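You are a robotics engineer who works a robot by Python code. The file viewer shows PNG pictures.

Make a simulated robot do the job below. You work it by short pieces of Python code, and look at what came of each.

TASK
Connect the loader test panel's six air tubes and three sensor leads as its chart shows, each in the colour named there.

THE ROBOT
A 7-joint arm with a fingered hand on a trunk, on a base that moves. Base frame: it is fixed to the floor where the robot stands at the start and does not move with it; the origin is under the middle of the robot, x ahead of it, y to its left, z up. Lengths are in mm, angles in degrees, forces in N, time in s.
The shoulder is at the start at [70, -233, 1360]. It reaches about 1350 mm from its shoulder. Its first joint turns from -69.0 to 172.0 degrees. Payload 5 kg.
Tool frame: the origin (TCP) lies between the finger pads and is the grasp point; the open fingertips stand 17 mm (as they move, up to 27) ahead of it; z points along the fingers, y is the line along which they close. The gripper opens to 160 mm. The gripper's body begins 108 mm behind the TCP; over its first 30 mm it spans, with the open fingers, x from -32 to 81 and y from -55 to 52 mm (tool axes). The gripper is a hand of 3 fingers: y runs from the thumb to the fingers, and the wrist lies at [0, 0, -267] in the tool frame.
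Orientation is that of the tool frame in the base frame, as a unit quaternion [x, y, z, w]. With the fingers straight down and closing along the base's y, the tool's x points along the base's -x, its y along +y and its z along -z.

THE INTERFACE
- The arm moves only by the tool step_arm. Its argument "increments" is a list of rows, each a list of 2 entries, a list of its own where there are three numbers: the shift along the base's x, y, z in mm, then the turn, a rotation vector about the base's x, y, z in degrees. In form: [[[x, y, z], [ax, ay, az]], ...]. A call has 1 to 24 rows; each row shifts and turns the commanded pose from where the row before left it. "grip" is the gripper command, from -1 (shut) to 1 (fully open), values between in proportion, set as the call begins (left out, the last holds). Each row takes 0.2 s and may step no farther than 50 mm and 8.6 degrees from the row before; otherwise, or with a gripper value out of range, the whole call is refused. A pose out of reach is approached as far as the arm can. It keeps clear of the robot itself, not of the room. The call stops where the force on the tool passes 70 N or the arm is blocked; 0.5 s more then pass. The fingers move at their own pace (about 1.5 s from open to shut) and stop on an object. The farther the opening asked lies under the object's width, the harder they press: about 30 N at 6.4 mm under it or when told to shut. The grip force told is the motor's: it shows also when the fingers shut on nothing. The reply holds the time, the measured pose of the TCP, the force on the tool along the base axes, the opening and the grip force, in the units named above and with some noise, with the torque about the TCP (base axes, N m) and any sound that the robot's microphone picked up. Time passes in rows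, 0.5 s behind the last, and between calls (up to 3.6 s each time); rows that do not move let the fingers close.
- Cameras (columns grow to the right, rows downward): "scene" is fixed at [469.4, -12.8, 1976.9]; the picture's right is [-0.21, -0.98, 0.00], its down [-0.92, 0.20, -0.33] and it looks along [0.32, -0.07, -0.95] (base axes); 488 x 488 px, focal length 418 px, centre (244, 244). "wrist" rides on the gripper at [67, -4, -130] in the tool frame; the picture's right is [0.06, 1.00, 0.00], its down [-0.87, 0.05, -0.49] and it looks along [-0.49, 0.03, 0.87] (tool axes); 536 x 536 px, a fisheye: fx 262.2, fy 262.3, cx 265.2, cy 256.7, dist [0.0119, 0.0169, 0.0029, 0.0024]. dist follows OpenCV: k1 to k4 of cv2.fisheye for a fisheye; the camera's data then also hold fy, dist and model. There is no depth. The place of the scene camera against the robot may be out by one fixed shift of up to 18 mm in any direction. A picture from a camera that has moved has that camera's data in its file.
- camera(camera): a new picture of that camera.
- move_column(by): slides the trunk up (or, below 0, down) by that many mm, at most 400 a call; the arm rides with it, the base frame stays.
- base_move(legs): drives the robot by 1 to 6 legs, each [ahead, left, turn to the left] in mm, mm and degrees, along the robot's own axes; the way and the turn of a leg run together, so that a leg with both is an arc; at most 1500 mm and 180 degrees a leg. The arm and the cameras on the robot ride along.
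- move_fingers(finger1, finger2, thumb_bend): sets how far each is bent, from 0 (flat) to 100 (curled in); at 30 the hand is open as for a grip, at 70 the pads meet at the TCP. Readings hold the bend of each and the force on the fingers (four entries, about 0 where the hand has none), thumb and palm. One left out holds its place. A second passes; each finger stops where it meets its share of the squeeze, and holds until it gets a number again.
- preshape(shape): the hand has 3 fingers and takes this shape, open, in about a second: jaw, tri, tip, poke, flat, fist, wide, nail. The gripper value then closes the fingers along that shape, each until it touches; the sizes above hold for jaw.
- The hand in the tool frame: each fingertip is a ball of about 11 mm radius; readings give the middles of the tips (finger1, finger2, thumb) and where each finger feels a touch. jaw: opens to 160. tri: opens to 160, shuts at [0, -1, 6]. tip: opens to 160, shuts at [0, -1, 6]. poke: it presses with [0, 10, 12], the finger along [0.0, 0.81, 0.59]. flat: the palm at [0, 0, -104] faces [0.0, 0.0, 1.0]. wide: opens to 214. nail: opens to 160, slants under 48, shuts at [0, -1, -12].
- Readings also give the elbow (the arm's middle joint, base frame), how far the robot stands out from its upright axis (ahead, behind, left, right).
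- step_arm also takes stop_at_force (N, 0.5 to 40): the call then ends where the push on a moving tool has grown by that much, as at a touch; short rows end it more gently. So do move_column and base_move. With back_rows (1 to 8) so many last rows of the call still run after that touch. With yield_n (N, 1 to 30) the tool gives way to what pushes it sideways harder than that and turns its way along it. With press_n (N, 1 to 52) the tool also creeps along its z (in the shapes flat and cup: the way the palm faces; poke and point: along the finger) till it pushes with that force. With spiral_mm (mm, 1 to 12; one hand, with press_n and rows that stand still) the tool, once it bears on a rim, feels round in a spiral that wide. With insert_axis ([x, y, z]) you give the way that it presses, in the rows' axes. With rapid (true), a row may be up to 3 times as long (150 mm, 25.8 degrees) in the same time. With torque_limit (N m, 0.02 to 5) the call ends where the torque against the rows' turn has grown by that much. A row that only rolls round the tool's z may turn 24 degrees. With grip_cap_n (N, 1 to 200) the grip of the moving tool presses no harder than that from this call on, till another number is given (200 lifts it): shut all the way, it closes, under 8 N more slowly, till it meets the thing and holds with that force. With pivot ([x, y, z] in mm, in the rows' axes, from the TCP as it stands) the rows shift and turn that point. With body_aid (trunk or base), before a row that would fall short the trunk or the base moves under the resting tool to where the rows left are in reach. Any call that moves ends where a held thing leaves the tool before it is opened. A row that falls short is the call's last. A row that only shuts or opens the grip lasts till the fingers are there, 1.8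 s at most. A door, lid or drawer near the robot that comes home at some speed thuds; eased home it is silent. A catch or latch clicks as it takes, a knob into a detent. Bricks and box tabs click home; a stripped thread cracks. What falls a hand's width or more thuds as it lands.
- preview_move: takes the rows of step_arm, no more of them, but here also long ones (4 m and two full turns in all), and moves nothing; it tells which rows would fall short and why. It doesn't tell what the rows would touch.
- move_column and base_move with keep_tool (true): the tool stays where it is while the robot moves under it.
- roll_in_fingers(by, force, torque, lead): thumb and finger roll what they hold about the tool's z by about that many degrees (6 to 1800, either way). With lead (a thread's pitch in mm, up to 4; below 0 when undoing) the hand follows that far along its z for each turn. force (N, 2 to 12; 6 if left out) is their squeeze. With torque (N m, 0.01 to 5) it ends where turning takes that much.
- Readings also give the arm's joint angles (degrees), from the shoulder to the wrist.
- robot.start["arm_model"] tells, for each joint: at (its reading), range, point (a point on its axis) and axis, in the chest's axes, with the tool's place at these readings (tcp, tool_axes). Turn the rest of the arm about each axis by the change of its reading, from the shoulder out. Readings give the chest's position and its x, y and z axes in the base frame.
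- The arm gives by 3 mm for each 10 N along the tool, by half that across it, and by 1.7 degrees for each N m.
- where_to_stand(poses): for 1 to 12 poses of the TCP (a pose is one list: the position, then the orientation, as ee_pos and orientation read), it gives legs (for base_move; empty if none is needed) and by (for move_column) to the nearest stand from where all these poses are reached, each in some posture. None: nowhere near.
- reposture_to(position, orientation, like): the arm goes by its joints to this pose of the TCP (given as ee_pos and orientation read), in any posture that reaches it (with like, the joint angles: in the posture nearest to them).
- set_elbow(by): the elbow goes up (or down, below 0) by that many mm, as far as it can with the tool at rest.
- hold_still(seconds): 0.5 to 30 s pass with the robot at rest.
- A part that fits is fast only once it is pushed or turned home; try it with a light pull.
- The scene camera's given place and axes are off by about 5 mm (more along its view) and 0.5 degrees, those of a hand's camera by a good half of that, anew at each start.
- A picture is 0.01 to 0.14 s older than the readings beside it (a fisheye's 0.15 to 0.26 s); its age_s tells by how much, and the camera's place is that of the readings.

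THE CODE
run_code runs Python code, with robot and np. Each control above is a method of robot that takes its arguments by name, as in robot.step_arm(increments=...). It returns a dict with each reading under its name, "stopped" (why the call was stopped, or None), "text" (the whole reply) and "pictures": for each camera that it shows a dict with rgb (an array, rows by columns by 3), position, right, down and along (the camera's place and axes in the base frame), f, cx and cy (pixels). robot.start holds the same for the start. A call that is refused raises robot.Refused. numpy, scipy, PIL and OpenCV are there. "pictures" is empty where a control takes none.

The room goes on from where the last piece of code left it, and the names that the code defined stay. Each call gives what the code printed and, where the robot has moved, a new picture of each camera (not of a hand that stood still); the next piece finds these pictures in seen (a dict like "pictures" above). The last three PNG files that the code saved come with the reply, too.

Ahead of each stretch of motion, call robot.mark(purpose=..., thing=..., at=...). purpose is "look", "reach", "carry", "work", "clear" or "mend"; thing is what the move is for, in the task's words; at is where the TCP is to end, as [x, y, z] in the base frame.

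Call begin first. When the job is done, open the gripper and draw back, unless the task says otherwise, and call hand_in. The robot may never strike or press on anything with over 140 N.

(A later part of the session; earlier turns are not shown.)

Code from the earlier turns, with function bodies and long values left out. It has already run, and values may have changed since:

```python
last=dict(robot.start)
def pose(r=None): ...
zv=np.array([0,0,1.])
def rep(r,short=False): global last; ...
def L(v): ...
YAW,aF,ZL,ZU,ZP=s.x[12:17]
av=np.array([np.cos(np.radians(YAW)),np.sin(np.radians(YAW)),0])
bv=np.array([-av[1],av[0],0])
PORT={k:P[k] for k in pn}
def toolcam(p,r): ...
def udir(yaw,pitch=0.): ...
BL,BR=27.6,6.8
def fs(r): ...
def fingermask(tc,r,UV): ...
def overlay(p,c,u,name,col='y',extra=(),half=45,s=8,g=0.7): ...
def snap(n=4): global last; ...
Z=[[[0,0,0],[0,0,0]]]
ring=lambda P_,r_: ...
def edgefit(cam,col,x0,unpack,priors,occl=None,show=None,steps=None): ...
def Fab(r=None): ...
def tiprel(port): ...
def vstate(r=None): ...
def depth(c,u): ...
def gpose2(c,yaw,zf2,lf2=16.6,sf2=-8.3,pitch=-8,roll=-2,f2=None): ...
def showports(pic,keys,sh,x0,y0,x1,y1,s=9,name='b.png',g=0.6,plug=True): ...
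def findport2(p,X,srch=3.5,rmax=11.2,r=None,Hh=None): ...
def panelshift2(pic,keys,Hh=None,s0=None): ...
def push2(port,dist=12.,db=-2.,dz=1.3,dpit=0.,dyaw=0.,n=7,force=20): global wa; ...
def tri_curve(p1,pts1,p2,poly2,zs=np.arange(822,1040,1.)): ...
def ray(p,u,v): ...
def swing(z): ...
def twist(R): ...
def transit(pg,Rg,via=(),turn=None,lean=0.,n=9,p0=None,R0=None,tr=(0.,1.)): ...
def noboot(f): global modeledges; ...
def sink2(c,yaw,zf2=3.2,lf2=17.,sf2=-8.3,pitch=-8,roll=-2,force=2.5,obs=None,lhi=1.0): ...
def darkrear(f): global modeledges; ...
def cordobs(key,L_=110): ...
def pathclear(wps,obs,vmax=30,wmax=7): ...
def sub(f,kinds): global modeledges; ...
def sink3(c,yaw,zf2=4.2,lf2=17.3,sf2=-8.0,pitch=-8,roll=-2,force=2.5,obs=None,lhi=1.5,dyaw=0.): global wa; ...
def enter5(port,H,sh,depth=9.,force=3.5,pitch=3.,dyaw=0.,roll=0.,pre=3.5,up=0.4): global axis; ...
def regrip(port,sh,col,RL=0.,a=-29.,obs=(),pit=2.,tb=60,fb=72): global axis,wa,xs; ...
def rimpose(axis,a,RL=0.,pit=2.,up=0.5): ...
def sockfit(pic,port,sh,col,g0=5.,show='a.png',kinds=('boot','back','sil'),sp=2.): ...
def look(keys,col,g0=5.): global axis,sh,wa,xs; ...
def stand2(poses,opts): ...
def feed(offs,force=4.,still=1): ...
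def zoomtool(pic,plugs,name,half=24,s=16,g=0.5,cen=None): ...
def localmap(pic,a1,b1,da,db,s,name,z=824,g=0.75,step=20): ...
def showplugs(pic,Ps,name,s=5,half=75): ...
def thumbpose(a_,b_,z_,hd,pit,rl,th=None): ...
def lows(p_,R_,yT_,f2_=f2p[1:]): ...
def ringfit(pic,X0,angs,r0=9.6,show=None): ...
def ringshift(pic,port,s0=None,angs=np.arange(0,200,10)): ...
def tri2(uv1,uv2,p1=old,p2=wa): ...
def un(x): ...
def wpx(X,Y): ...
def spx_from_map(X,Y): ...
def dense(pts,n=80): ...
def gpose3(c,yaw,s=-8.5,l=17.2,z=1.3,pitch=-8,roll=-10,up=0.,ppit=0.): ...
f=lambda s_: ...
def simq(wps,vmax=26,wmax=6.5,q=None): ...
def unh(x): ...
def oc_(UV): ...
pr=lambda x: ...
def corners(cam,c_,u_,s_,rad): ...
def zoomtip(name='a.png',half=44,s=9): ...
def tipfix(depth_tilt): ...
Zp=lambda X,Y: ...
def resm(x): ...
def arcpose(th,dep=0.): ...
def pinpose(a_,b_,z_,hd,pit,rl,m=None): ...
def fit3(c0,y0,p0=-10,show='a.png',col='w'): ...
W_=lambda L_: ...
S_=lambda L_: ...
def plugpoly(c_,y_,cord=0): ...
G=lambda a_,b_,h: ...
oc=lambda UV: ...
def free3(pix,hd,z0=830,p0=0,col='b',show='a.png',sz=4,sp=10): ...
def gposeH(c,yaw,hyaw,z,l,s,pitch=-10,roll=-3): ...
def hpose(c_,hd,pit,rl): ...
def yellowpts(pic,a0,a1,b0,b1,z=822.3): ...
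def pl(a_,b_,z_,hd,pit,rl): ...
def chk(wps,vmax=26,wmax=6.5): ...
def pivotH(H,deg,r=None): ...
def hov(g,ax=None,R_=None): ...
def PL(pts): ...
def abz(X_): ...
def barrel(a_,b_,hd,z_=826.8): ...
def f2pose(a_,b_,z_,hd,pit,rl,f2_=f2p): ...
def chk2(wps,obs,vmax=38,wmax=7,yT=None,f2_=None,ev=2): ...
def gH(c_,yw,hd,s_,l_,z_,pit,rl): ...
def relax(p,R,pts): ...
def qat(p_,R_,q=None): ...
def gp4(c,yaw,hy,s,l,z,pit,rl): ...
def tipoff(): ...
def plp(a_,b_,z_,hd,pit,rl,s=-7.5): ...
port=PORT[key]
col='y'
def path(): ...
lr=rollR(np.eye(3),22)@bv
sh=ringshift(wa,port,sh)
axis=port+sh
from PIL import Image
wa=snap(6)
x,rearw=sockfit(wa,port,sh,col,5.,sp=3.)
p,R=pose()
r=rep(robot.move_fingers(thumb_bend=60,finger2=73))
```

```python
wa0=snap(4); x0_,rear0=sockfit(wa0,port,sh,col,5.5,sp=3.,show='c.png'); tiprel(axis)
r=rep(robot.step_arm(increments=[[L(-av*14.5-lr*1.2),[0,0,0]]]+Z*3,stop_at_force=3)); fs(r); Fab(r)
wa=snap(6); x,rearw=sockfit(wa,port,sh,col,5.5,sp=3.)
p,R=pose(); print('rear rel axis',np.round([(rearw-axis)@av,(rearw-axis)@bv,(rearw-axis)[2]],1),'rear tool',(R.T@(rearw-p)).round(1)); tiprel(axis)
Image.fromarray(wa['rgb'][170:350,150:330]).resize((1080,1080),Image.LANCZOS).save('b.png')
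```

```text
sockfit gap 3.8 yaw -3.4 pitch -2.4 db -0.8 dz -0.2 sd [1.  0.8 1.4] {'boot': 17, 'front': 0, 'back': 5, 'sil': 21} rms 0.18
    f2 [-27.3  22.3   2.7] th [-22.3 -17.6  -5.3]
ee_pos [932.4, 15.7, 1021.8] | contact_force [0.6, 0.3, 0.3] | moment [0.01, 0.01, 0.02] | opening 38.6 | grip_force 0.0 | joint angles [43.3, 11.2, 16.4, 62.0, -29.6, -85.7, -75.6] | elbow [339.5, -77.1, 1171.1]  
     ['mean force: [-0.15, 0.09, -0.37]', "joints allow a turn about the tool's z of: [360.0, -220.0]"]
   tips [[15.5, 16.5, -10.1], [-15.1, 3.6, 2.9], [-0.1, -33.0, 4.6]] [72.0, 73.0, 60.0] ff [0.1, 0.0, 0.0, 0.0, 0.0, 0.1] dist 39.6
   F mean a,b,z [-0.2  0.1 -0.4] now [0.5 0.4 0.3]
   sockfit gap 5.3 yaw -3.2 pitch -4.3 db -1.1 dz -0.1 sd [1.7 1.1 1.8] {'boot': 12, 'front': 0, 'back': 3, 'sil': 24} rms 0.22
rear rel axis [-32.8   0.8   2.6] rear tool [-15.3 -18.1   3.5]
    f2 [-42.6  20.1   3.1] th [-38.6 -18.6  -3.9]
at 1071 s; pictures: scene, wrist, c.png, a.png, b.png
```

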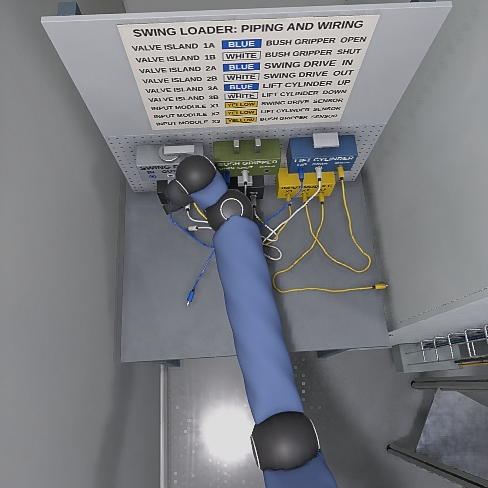

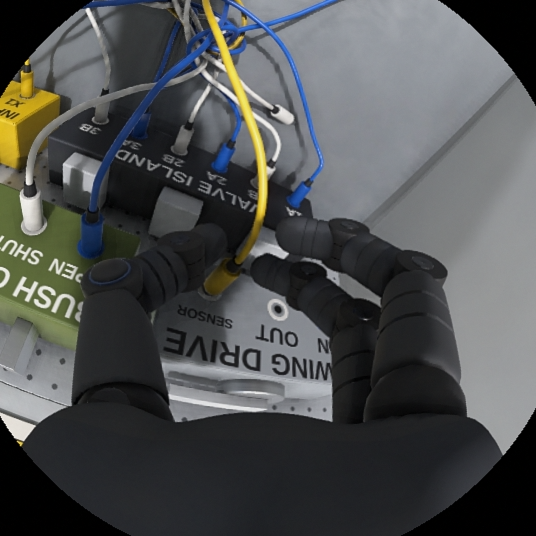

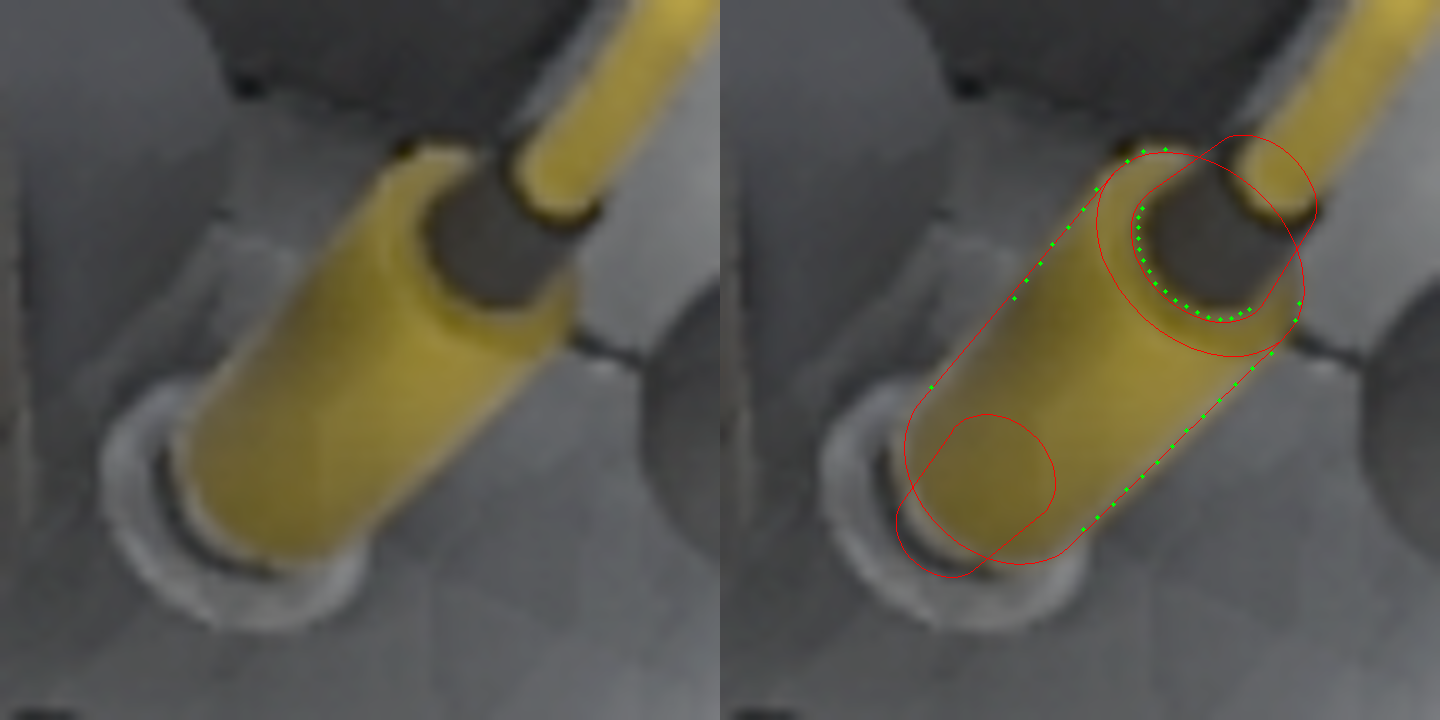

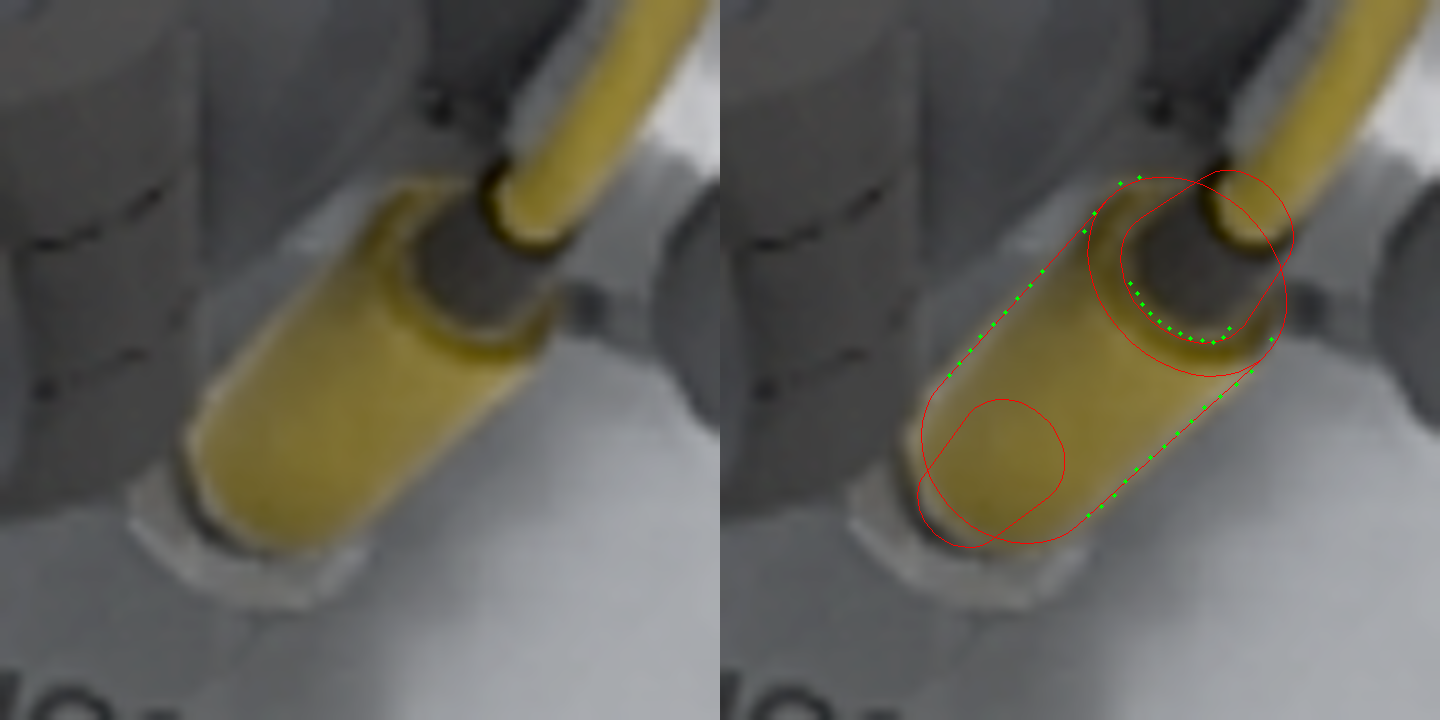

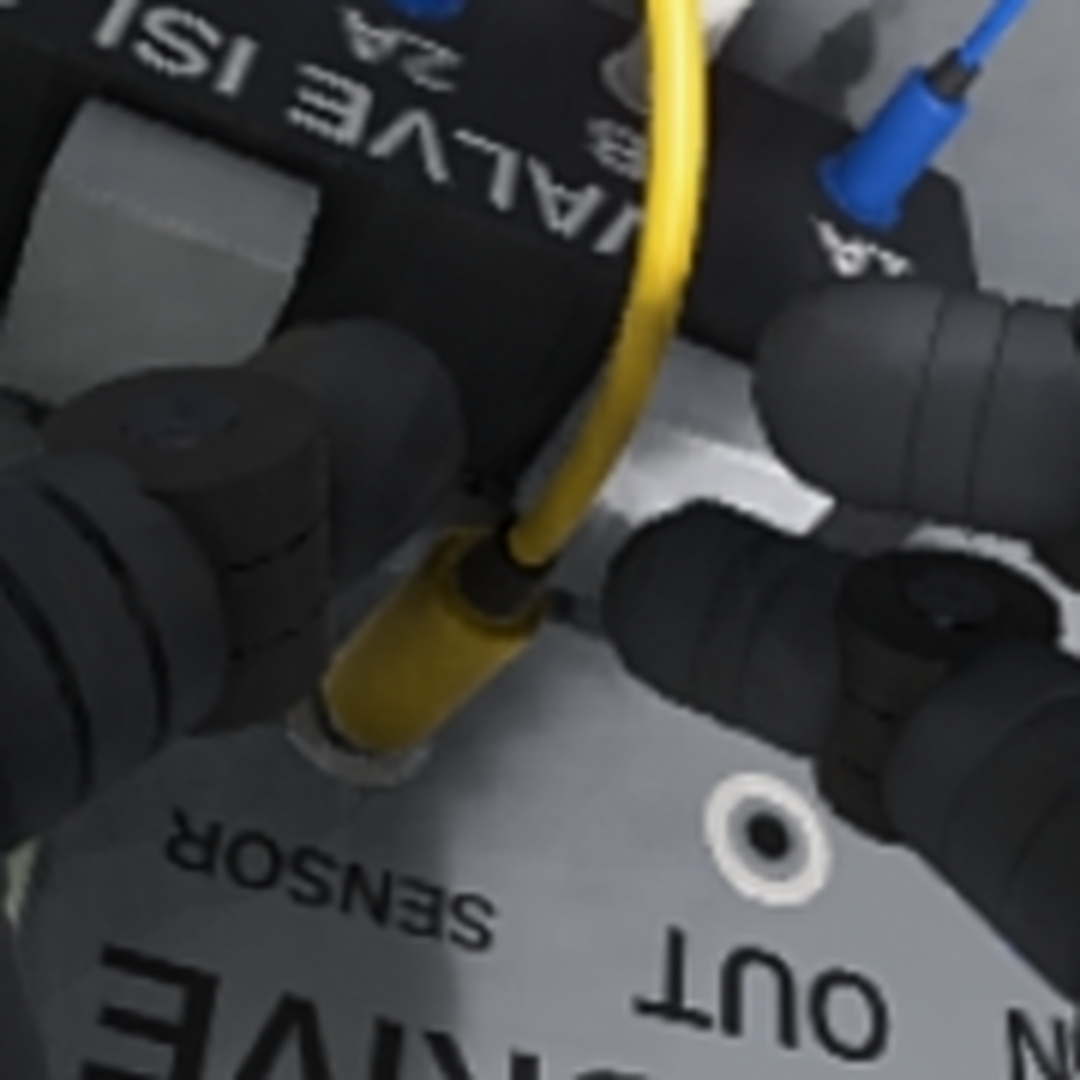

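```python
r=rep(robot.move_fingers(thumb_bend=64,finger2=77.5)); fs(r); Fab(r); vstate(); tiprel(axis); print(r.get('touch'))
```

```text
ee_pos [932.2, 15.7, 1021.6] | contact_force [-0.6, -0.3, -0.6] | moment [-0.02, 0.02, -0.03] | opening 28.7 | grip_force 3.7 | joint angles [43.3, 11.2, 16.4, 62.0, -29.6, -85.7, -75.6] | elbow [339.5, -77.1, 1171.1]  
     ['mean force: [-0.51, -0.37, -0.19]', 'touch: [-, [-10.9, -10.7, -1.9], [-6.8, -16.7, 1.6]]']
   tips [[15.5, 16.5, -10.1], [-14.9, -3.6, -5.2], [-0.5, -21.7, 4.6]] [72.0, 77.0, 65.0] ff [0.0, 3.7, 0.0, 0.1, 4.0, 0.0] dist 25.1
   F mean a,b,z [-0.5 -0.4 -0.2] now [-0.5 -0.4 -0.6]
   dist 25.1  f2 touch offset [ 4.  -7.1  3.3] 8.8  thumb offset [-6.3  5.  -3. ]
    f2 [-42.8  12.5   9.4] th [-43.9  -8.1  -4.9] touch-f2 [-42.    5.    4.9] touch-th [-41.7  -1.5   0.2]
[None, [-10.9, -10.7, -1.9], [-6.8, -16.7, 1.6]]
at 1072 s; pictures: scene, wrist
```

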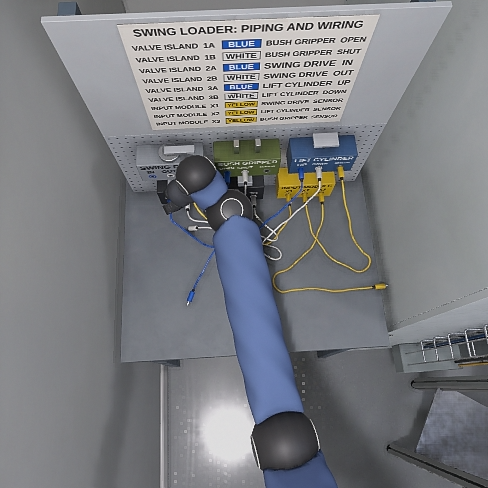

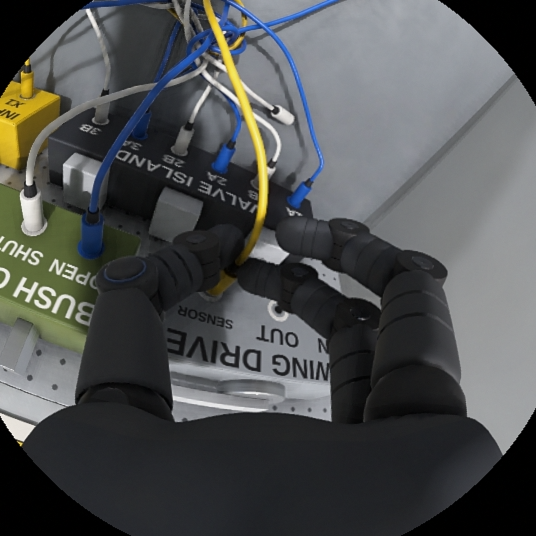

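```python
r=rep(robot.move_fingers(thumb_bend=67,finger2=81)); fs(r); Fab(r); vstate(); tiprel(axis); print(r.get('touch'))
```

```text
ee_pos [933.2, 15.2, 1021.4] | contact_force [0.1, 1.4, 0.2] | moment [-0.01, 0.03, 0.07] | opening 24.7 | grip_force 13.8 | joint angles [43.3, 11.2, 16.4, 61.9, -29.7, -85.6, -75.7] | elbow [339.5, -77.1, 1171.1]  
     ['mean force: [-0.49, 0.07, -0.08]', 'touch: [-, [-13.9, -12.2, -2.1], [-7.6, -16.0, -2.0]]']
   tips [[15.5, 16.5, -10.1], [-15.8, -5.4, -8.0], [-0.2, -16.6, 5.6]] [72.0, 78.0, 69.0] ff [0.0, 15.0, 0.0, 0.1, 13.0, 0.0] dist 23.5
   F mean a,b,z [-0.5 -0.  -0.1] now [-0.1  1.4  0.2]
   dist 23.5  f2 touch offset [ 1.9 -6.8  5.9] 9.2  thumb offset [-7.4  0.6 -7.6]
    f2 [-41.1  10.5  12.2] th [-45.   -3.8  -6.1] touch-f2 [-37.8   4.6   5.9] touch-th [-41.4  -1.4   3.6]
[None, [-13.9, -12.2, -2.1], [-7.6, -16.0, -2.0]]
at 1073 s; pictures: scene, wrist
```

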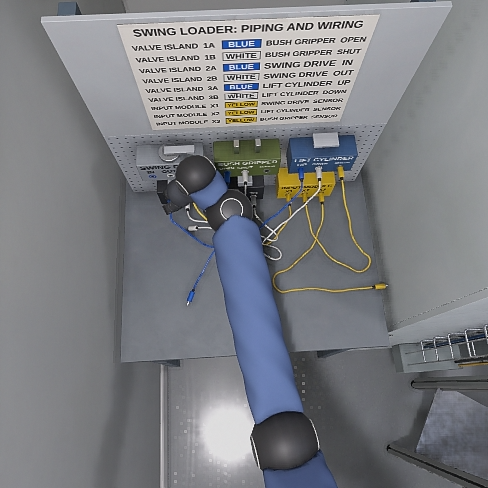

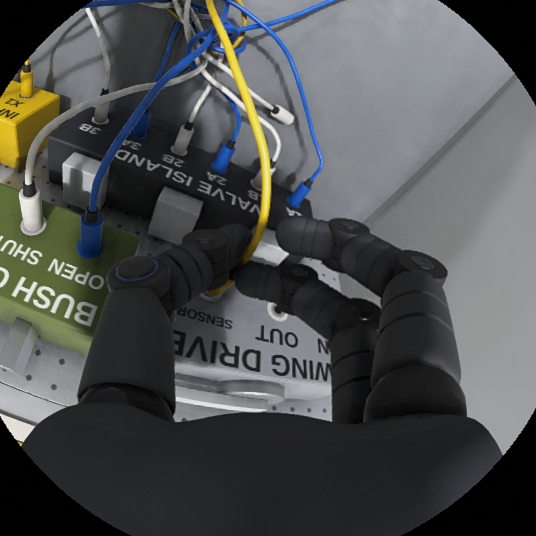

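```python
robot.mark(purpose='work',thing='yellow lead plug into SWING DRIVE SENSOR',at=L(pose()[0]+av*12))
r=feed([(3.5,0,0,0),(7,0,0,0)],force=16,still=2); tiprel(axis); print(r.get('touch'))
```

```text
hand clear {'f1': 59.0, 'f2': 22.4, 'th': 19.9, 'body': 46.8}
   link 26.1
ee_pos [935.7, 17.8, 1019.2] | contact_force [-14.2, 8.5, -0.9] | moment [-0.02, -0.09, -0.06] | opening 30.9 | grip_force 8.7 | joint angles [43.8, 11.5, 15.7, 60.6, -29.3, -84.9, -75.6] | elbow [345.8, -73.6, 1175.1]  
     ['mean force: [-12.44, 6.27, 0.34]', 'touch: [-, [-15.5, -18.2, -5.9], [-9.4, -27.2, -3.6]]', "joints allow a turn about the tool's z of: [360.0, -220.0]"]
   tips [[15.5, 16.5, -10.1], [-15.6, -11.0, -12.1], [0.3, -25.7, 2.4]] [72.0, 81.0, 41.0] ff [0.0, 13.2, 0.0, 0.1, 5.0, 0.1] dist 26.1
   F mean a,b,z [-13.2   4.4   0.3] now [-15.3   6.3  -0.9]
   dist 26.1  f2 touch offset [ 0.1 -7.2  6.2] 9.5  thumb offset [-9.7 -1.5 -6. ]
    f2 [-37.9   7.7  13.7] th [-40.3  -9.8  -5.5] touch-f2 [-32.9   2.2   7.8] touch-th [-33.3  -8.    3.5]
[None, [-15.5, -18.2, -5.9], [-9.4, -27.2, -3.6]]
at 1074 s; pictures: scene, wrist
```

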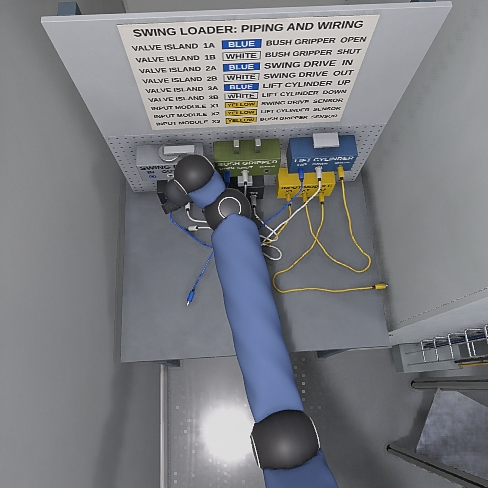

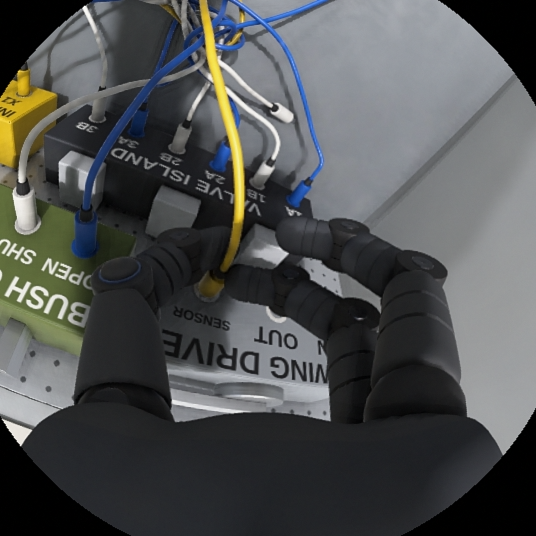

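```python
wa=snap(6); 
try: x,rearw=sockfit(wa,port,sh,col,5.,sp=6.)
except Exception as ex: print(ex)
p,R=pose(); print('rear rel axis',np.round([(rearw-axis)@av,(rearw-axis)@bv,(rearw-axis)[2]],1),'rear tool',(R.T@(rearw-p)).round(1)); tiprel(axis)
Image.fromarray(wa['rgb'][170:350,130:310]).resize((1080,1080),Image.LANCZOS).save('b.png')
```

```text
sockfit gap -19.1 yaw -2.7 pitch 0.3 db -0.6 dz -0.1 sd [1.3 2.8 5.6] {'boot': 0, 'front': 0, 'back': 3, 'sil': 7} rms 0.13
rear rel axis [-8.4 -0.1 -0.2] rear tool [-30.9 -31.3   8.5]
    f2 [-36.7   8.5  13.8] th [-39.1  -8.9  -5.4] touch-f2 [-31.7   3.    7.9] touch-th [-32.1  -7.2   3.6]
at 1075 s; pictures: a.png, b.png
```

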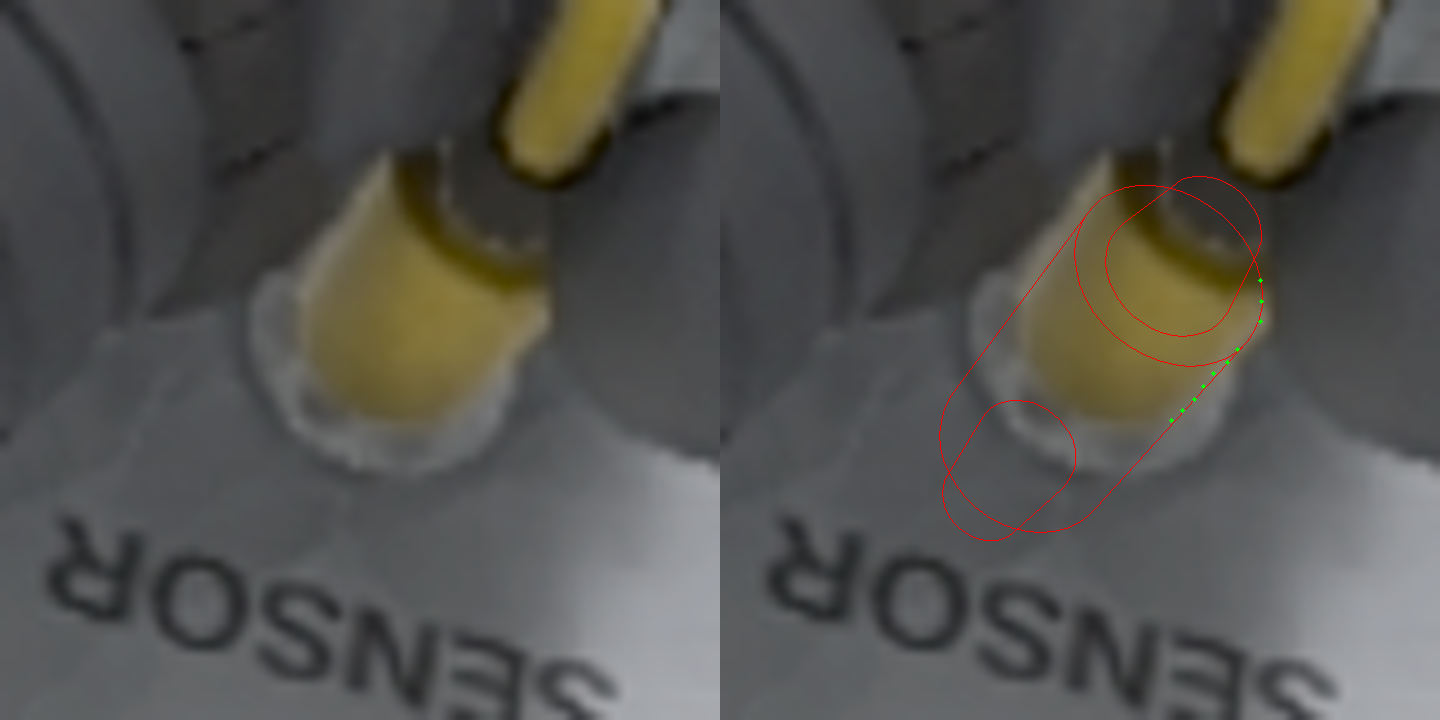

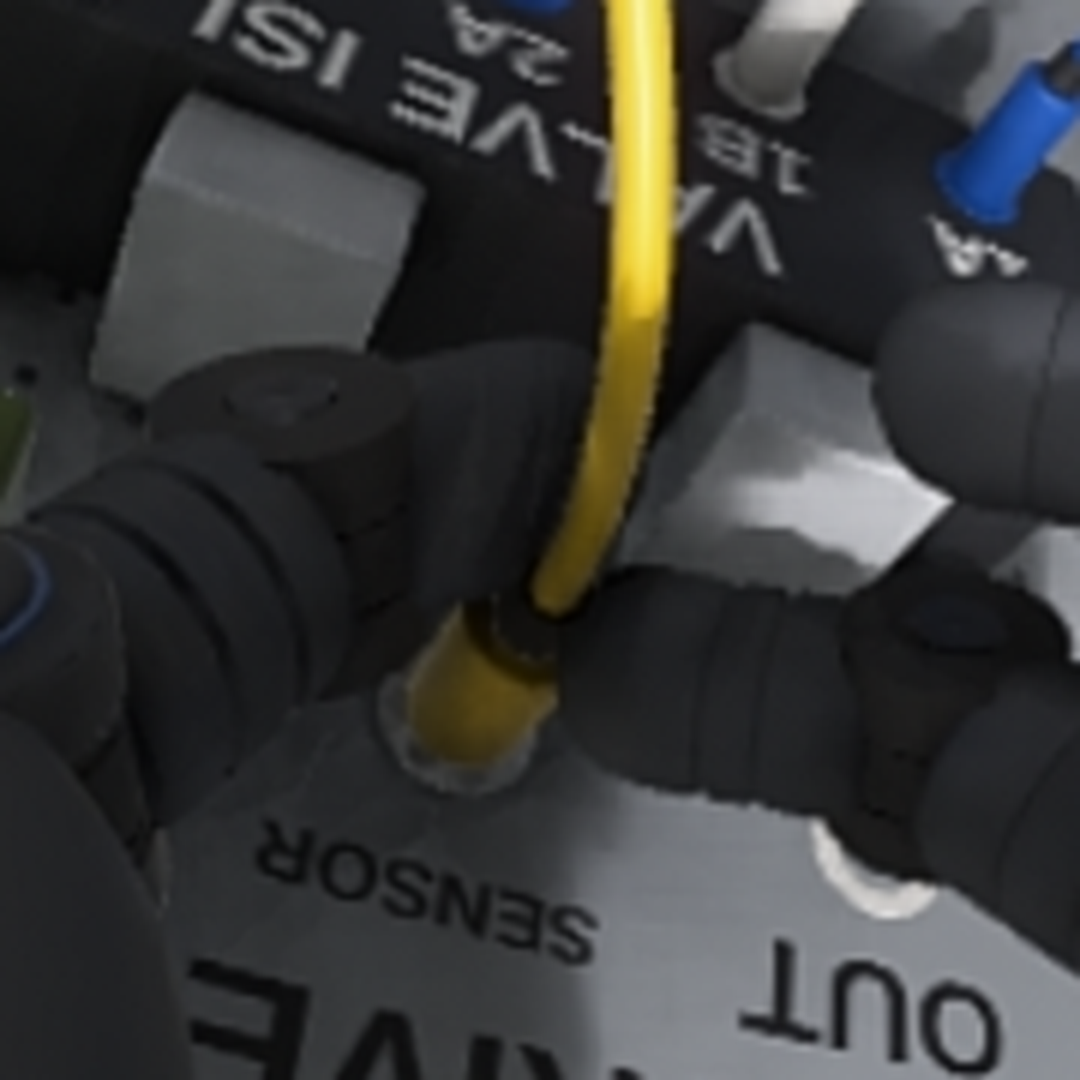

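```python
r=feed([(0,2.5,-1,0),(0,5,-2,0)],force=14,still=2); tiprel(axis); print(r.get('touch'))
```

```text
hand clear {'f1': 62.6, 'f2': 24.9, 'th': 21.5, 'body': 48.5}
   link 27.4
ee_pos [937.0, 22.0, 1018.0] | contact_force [-13.7, 3.7, 0.8] | moment [0.04, -0.09, -0.19] | opening 34.4 | grip_force 9.4 | joint angles [44.0, 11.6, 15.0, 60.1, -28.8, -84.4, -75.2] | elbow [346.8, -76.1, 1174.3]  
     ['mean force: [-13.28, 3.81, 0.13]', 'touch: [-, [-14.3, -21.0, -10.0], [-6.8, -29.0, -5.7]]', "joints allow a turn about the tool's z of: [360.0, -220.0]"]
   tips [[15.5, 16.5, -10.1], [-15.0, -12.6, -13.5], [0.6, -28.8, 2.3]] [72.0, 82.0, 41.0] ff [0.0, 11.3, 0.0, 0.0, 7.3, 0.1] dist 27.5
   F mean a,b,z [-13.7   1.8   0.1] now [-14.1   1.7   0.8]
   dist 27.5  f2 touch offset [ 0.7 -8.4  3.5] 9.1  thumb offset [-7.4 -0.2 -8. ]
    f2 [-37.5  10.1  13.6] th [-38.7  -8.5  -6.7] touch-f2 [-33.4   2.7  10. ] touch-th [-34.9  -6.9   3.4]
[None, [-14.3, -21.0, -10.0], [-6.8, -29.0, -5.7]]
at 1076 s; pictures: scene, wrist
```

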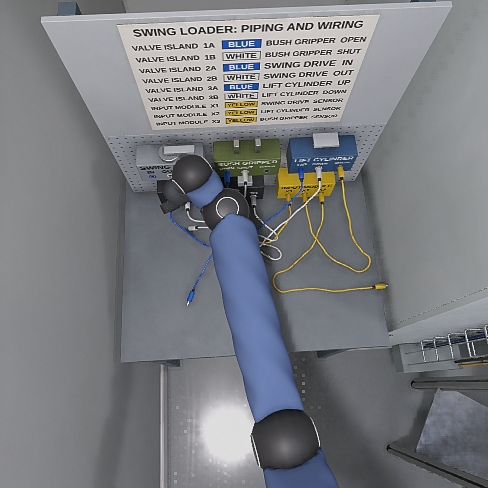

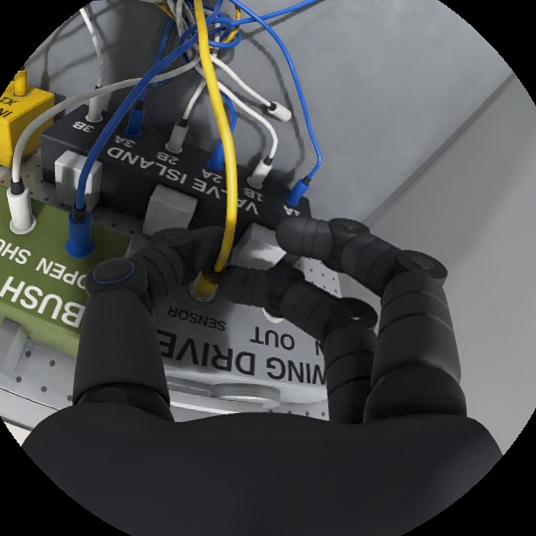

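```python
wa=snap(8)
def sockfit2(pic,port,sh,col,x0,sg=1.,sp=8.,show='a.png',kinds=('boot','back','sil')):
    tc=toolcam(pic,last); oc=lambda UV:fingermask(tc,last,UV)
    def un(x):
        P_=port+sh+bv*x[3]+zv*x[4]; u=udir(YAW+x[1],x[2]); return P_+av*2-u*(x[0]+2+BL/2),u
    x,cnt,rms,sd=sub(edgefit,kinds)(pic,col,np.r_[x0,0,0],un,lambda x:[(x[0]-x0[0])/sg,(x[1]-x0[1])/sp,(x[2]-x0[2])/sp,x[3]/0.3,x[4]/0.3],oc,show)
    print('   sockfit gap %.1f yaw %.1f pitch %.1f db %.1f dz %.1f'%tuple(x),'sd',sd[:3].round(1),cnt,'rms %.2f'%rms)
    c_,u_=un(x); return x,c_-u_*BL/2
x,rearw=sockfit2(wa,port,sh,col,[5.5,5,-9])
p,R=pose(); print('rear rel axis',np.round([(rearw-axis)@av,(rearw-axis)@bv,(rearw-axis)[2]],1),'rear tool',(R.T@(rearw-p)).round(1)); tiprel(axis)
print('cam rel axis',np.round([(wa['position']-axis)@av,(wa['position']-axis)@bv,(wa['position']-axis)[2]],1))
```

```text
   sockfit gap 5.4 yaw 5.8 pitch -14.1 db -1.5 dz -0.0 sd [1.  1.2 0.8] {'boot': 5, 'front': 0, 'back': 0, 'sil': 8} rms 0.21
rear rel axis [-31.7  -4.9   8.5] rear tool [-11.2 -27.1 -10. ]
    f2 [-35.9   9.2  13.2] th [-37.   -9.3  -7.1] touch-f2 [-31.7   1.9   9.6] touch-th [-33.2  -7.7   2.9]
cam rel axis [-148.3  -35.7   95.2]
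at 1076 s; pictures: a.png
```

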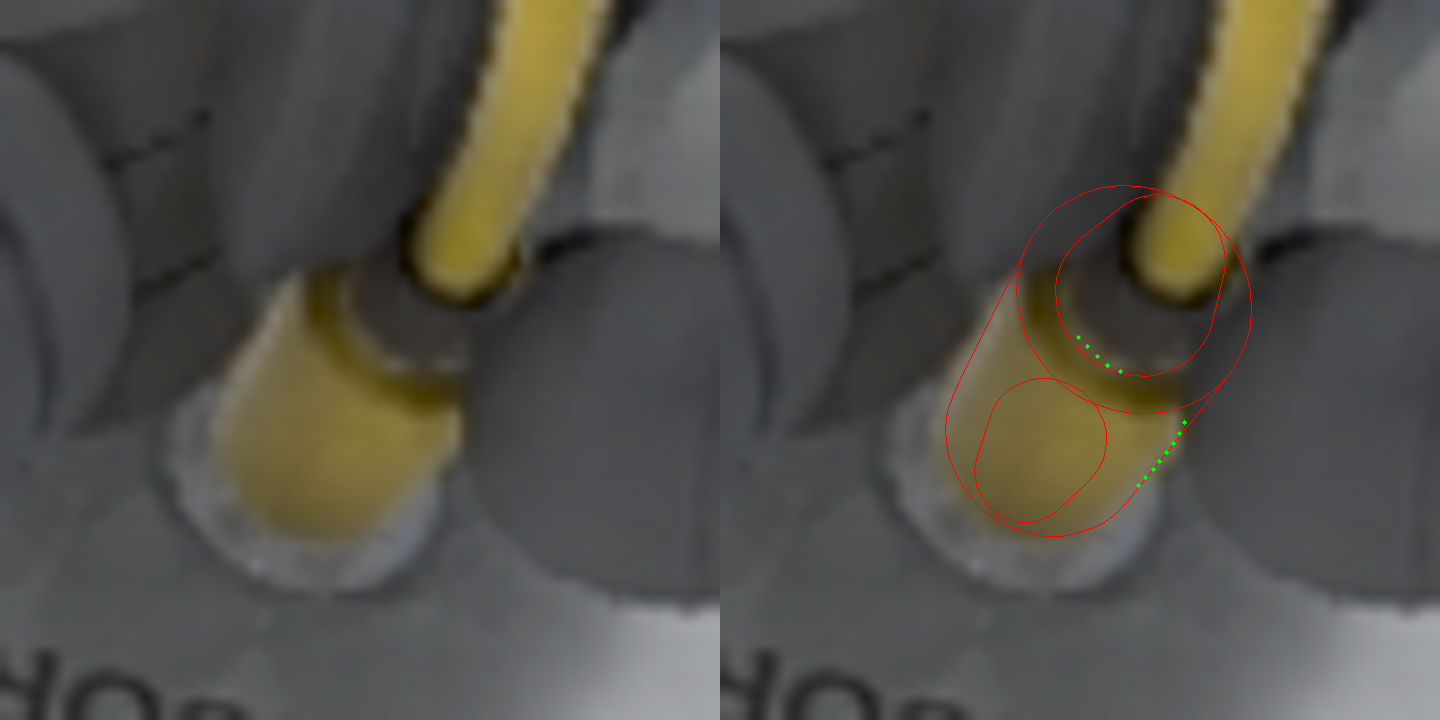

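```python
robot.mark(purpose='mend',thing='straighten yellow lead plug in SWING DRIVE SENSOR',at=L(pose()[0]-av*5+bv*3-zv*8))
r=feed([(-3.8,0,0,0),(-4.6,1.6,-4,0),(-5,3.2,-8,0)],force=14,still=3); tiprel(axis); print(r.get('touch'))
wa=snap(8)
x,rearw=sockfit2(wa,port,sh,col,[5.5,1,-3])
p,R=pose(); print('rear rel axis',np.round([(rearw-axis)@av,(rearw-axis)@bv,(rearw-axis)[2]],1),'rear tool',(R.T@(rearw-p)).round(1)); tiprel(axis)
Image.fromarray(wa['rgb'][170:350,130:310]).resize((1080,1080),Image.LANCZOS).save('b.png')
```

```text
hand clear {'f1': 66.5, 'f2': 28.6, 'th': 25.0, 'body': 49.6}
   link 30.7
ee_pos [935.8, 24.0, 1012.4] | contact_force [0.0, 0.1, 0.1] | moment [-0.02, -0.04, -0.01] | opening 38.4 | grip_force 0.1 | joint angles [43.6, 11.5, 14.9, 60.1, -28.9, -83.9, -75.1] | elbow [343.7, -76.9, 1175.7] | STOP stopped in row 6: the held thing left the tool; the commanded pose is now the measured one
     ['mean force: [-2.2, 1.63, -0.18]', "joints allow a turn about the tool's z of: [360.0, -220.0]", 'stopped in row 6: the held thing left the tool; the commanded pose is now the measured one']
   tips [[15.5, 16.5, -10.1], [-15.0, -9.3, -11.0], [-0.4, -34.0, 0.9]] [72.0, 80.0, 42.0] ff [0.0, 0.0, 0.0, 0.1, 0.1, 0.1] dist 31.1
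   F mean a,b,z [-2.4  1.3 -0.2] now [-0.   0.1  0.1]
   no touch on finger2
    f2 [-39.7  15.2   5.7] th [-37.4 -11.1 -10.7]
None
   sockfit gap 5.5 yaw 2.9 pitch -8.0 db -2.4 dz -0.0 sd [0.9 0.6 0.9] {'boot': 7, 'front': 0, 'back': 3, 'sil': 21} rms 0.12
rear rel axis [-32.8  -4.2   4.9] rear tool [-12.  -28.9 -13.2]
    f2 [-38.1  15.    4. ] th [-35.8 -11.3 -12.4]
at 1077 s; pictures: scene, wrist, a.png, b.png
```

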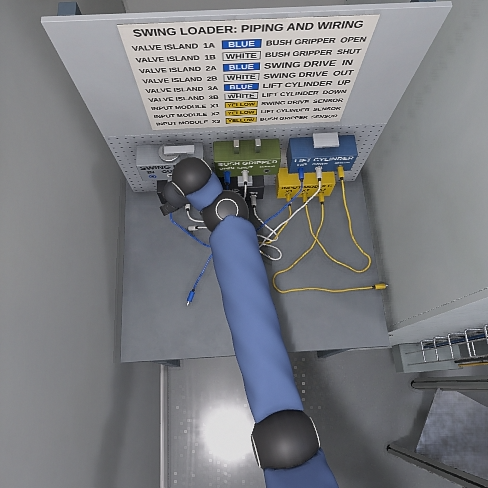

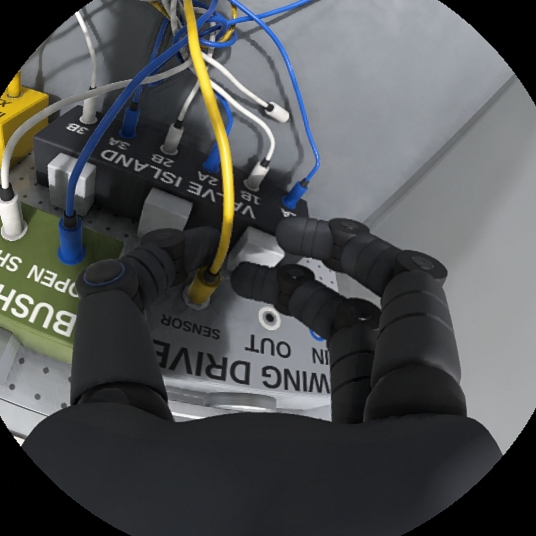

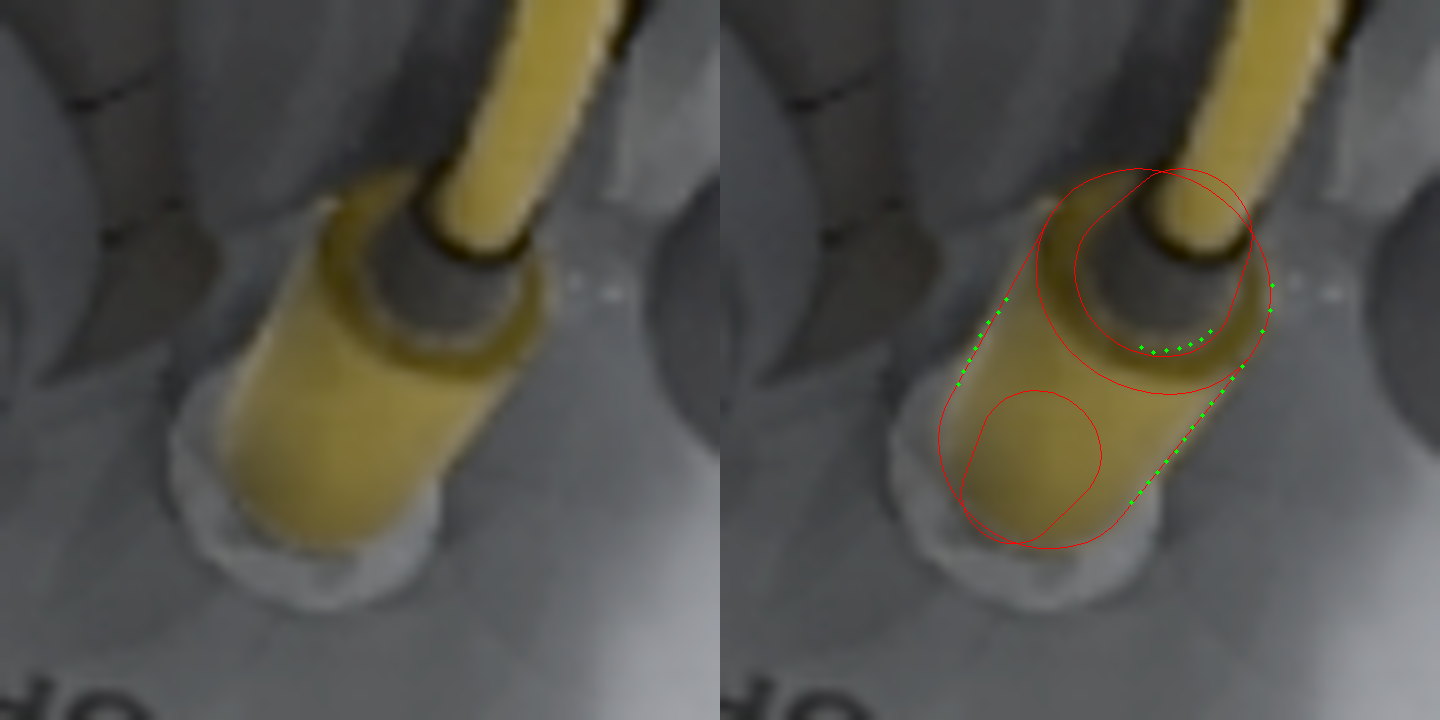

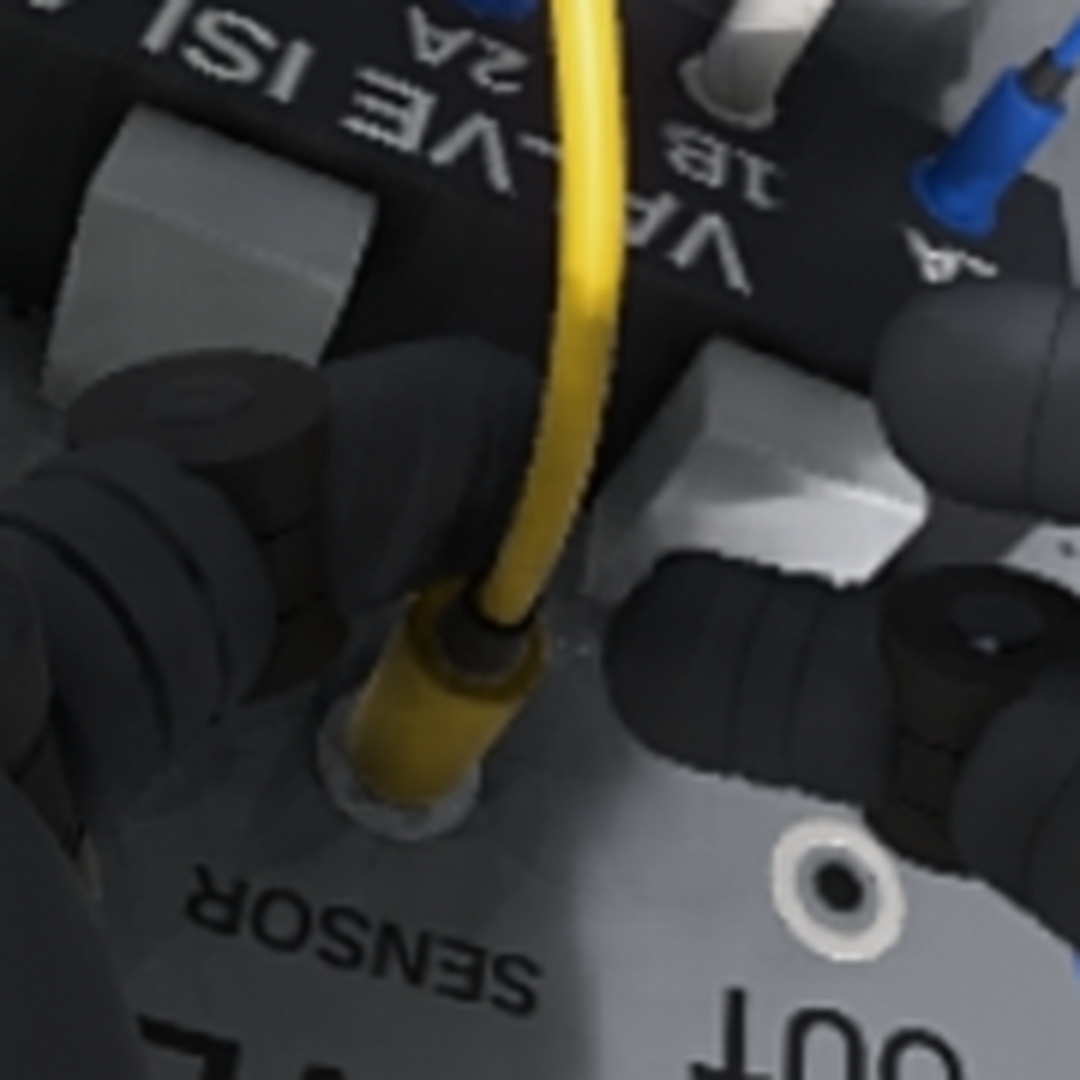

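```python
print(PORT.keys())
wa=snap(10)
s1=ringshift(wa,PORT['Sout'],sh,angs=np.arange(0,360,10)); 
s2=ringshift(wa,port,s1,angs=np.arange(0,200,10))
for g0 in (1.,3.,5.5):
    x,rearw=sockfit2(wa,port,s2,col,[g0,2,-5],sg=5.)
p,R=pose(); axis=port+s2; print('rear rel axis',np.round([(rearw-axis)@av,(rearw-axis)@bv,(rearw-axis)[2]],1),'rear tool',(R.T@(rearw-p)).round(1)); tiprel(axis)
overlay(wa,rearw+udir(YAW+x[1],x[2])*BL/2,udir(YAW+x[1],x[2]),'b.png',col,extra=[ring(axis,9.6),ring(PORT['Sout']+s2,9.6)],half=56,s=6,g=0.55)
```

```text
dict_keys(['1A', '1B', '2A', '2B', '3A', '3B', 'X1', 'X2', 'X3', 'Sin', 'Sout', 'SS', 'Gopen', 'Gshut', 'GS', 'Lup', 'Ldown', 'LS'])
   ring shift b,z [-2.14 -0.1 ] n 20 rms 0.24
   panel shift a,b,z [ 1.5  0.7 -2.1]
   ring shift b,z [-0.57 -0.1 ] n 16 rms 0.31
   panel shift a,b,z [ 1.6  0.2 -2.2]
   sockfit gap 6.0 yaw 4.2 pitch -10.8 db 0.1 dz -0.0 sd [2.2 0.8 1.5] {'boot': 10, 'front': 0, 'back': 3, 'sil': 23} rms 0.39
   sockfit gap 7.2 yaw 4.4 pitch -11.4 db 0.1 dz -0.0 sd [2.5 0.9 1.6] {'boot': 9, 'front': 0, 'back': 3, 'sil': 22} rms 0.39
   sockfit gap 7.3 yaw 3.6 pitch -9.9 db -0.0 dz -0.0 sd [1.9 0.8 1.4] {'boot': 8, 'front': 0, 'back': 3, 'sil': 22} rms 0.26
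rear rel axis [-34.3  -2.3   6.3] rear tool [-11.5 -28.8 -14.2]
    f2 [-38.9  17.2   4.6] th [-36.6  -9.1 -11.8]
at 1077 s; pictures: a.png, b.png
```

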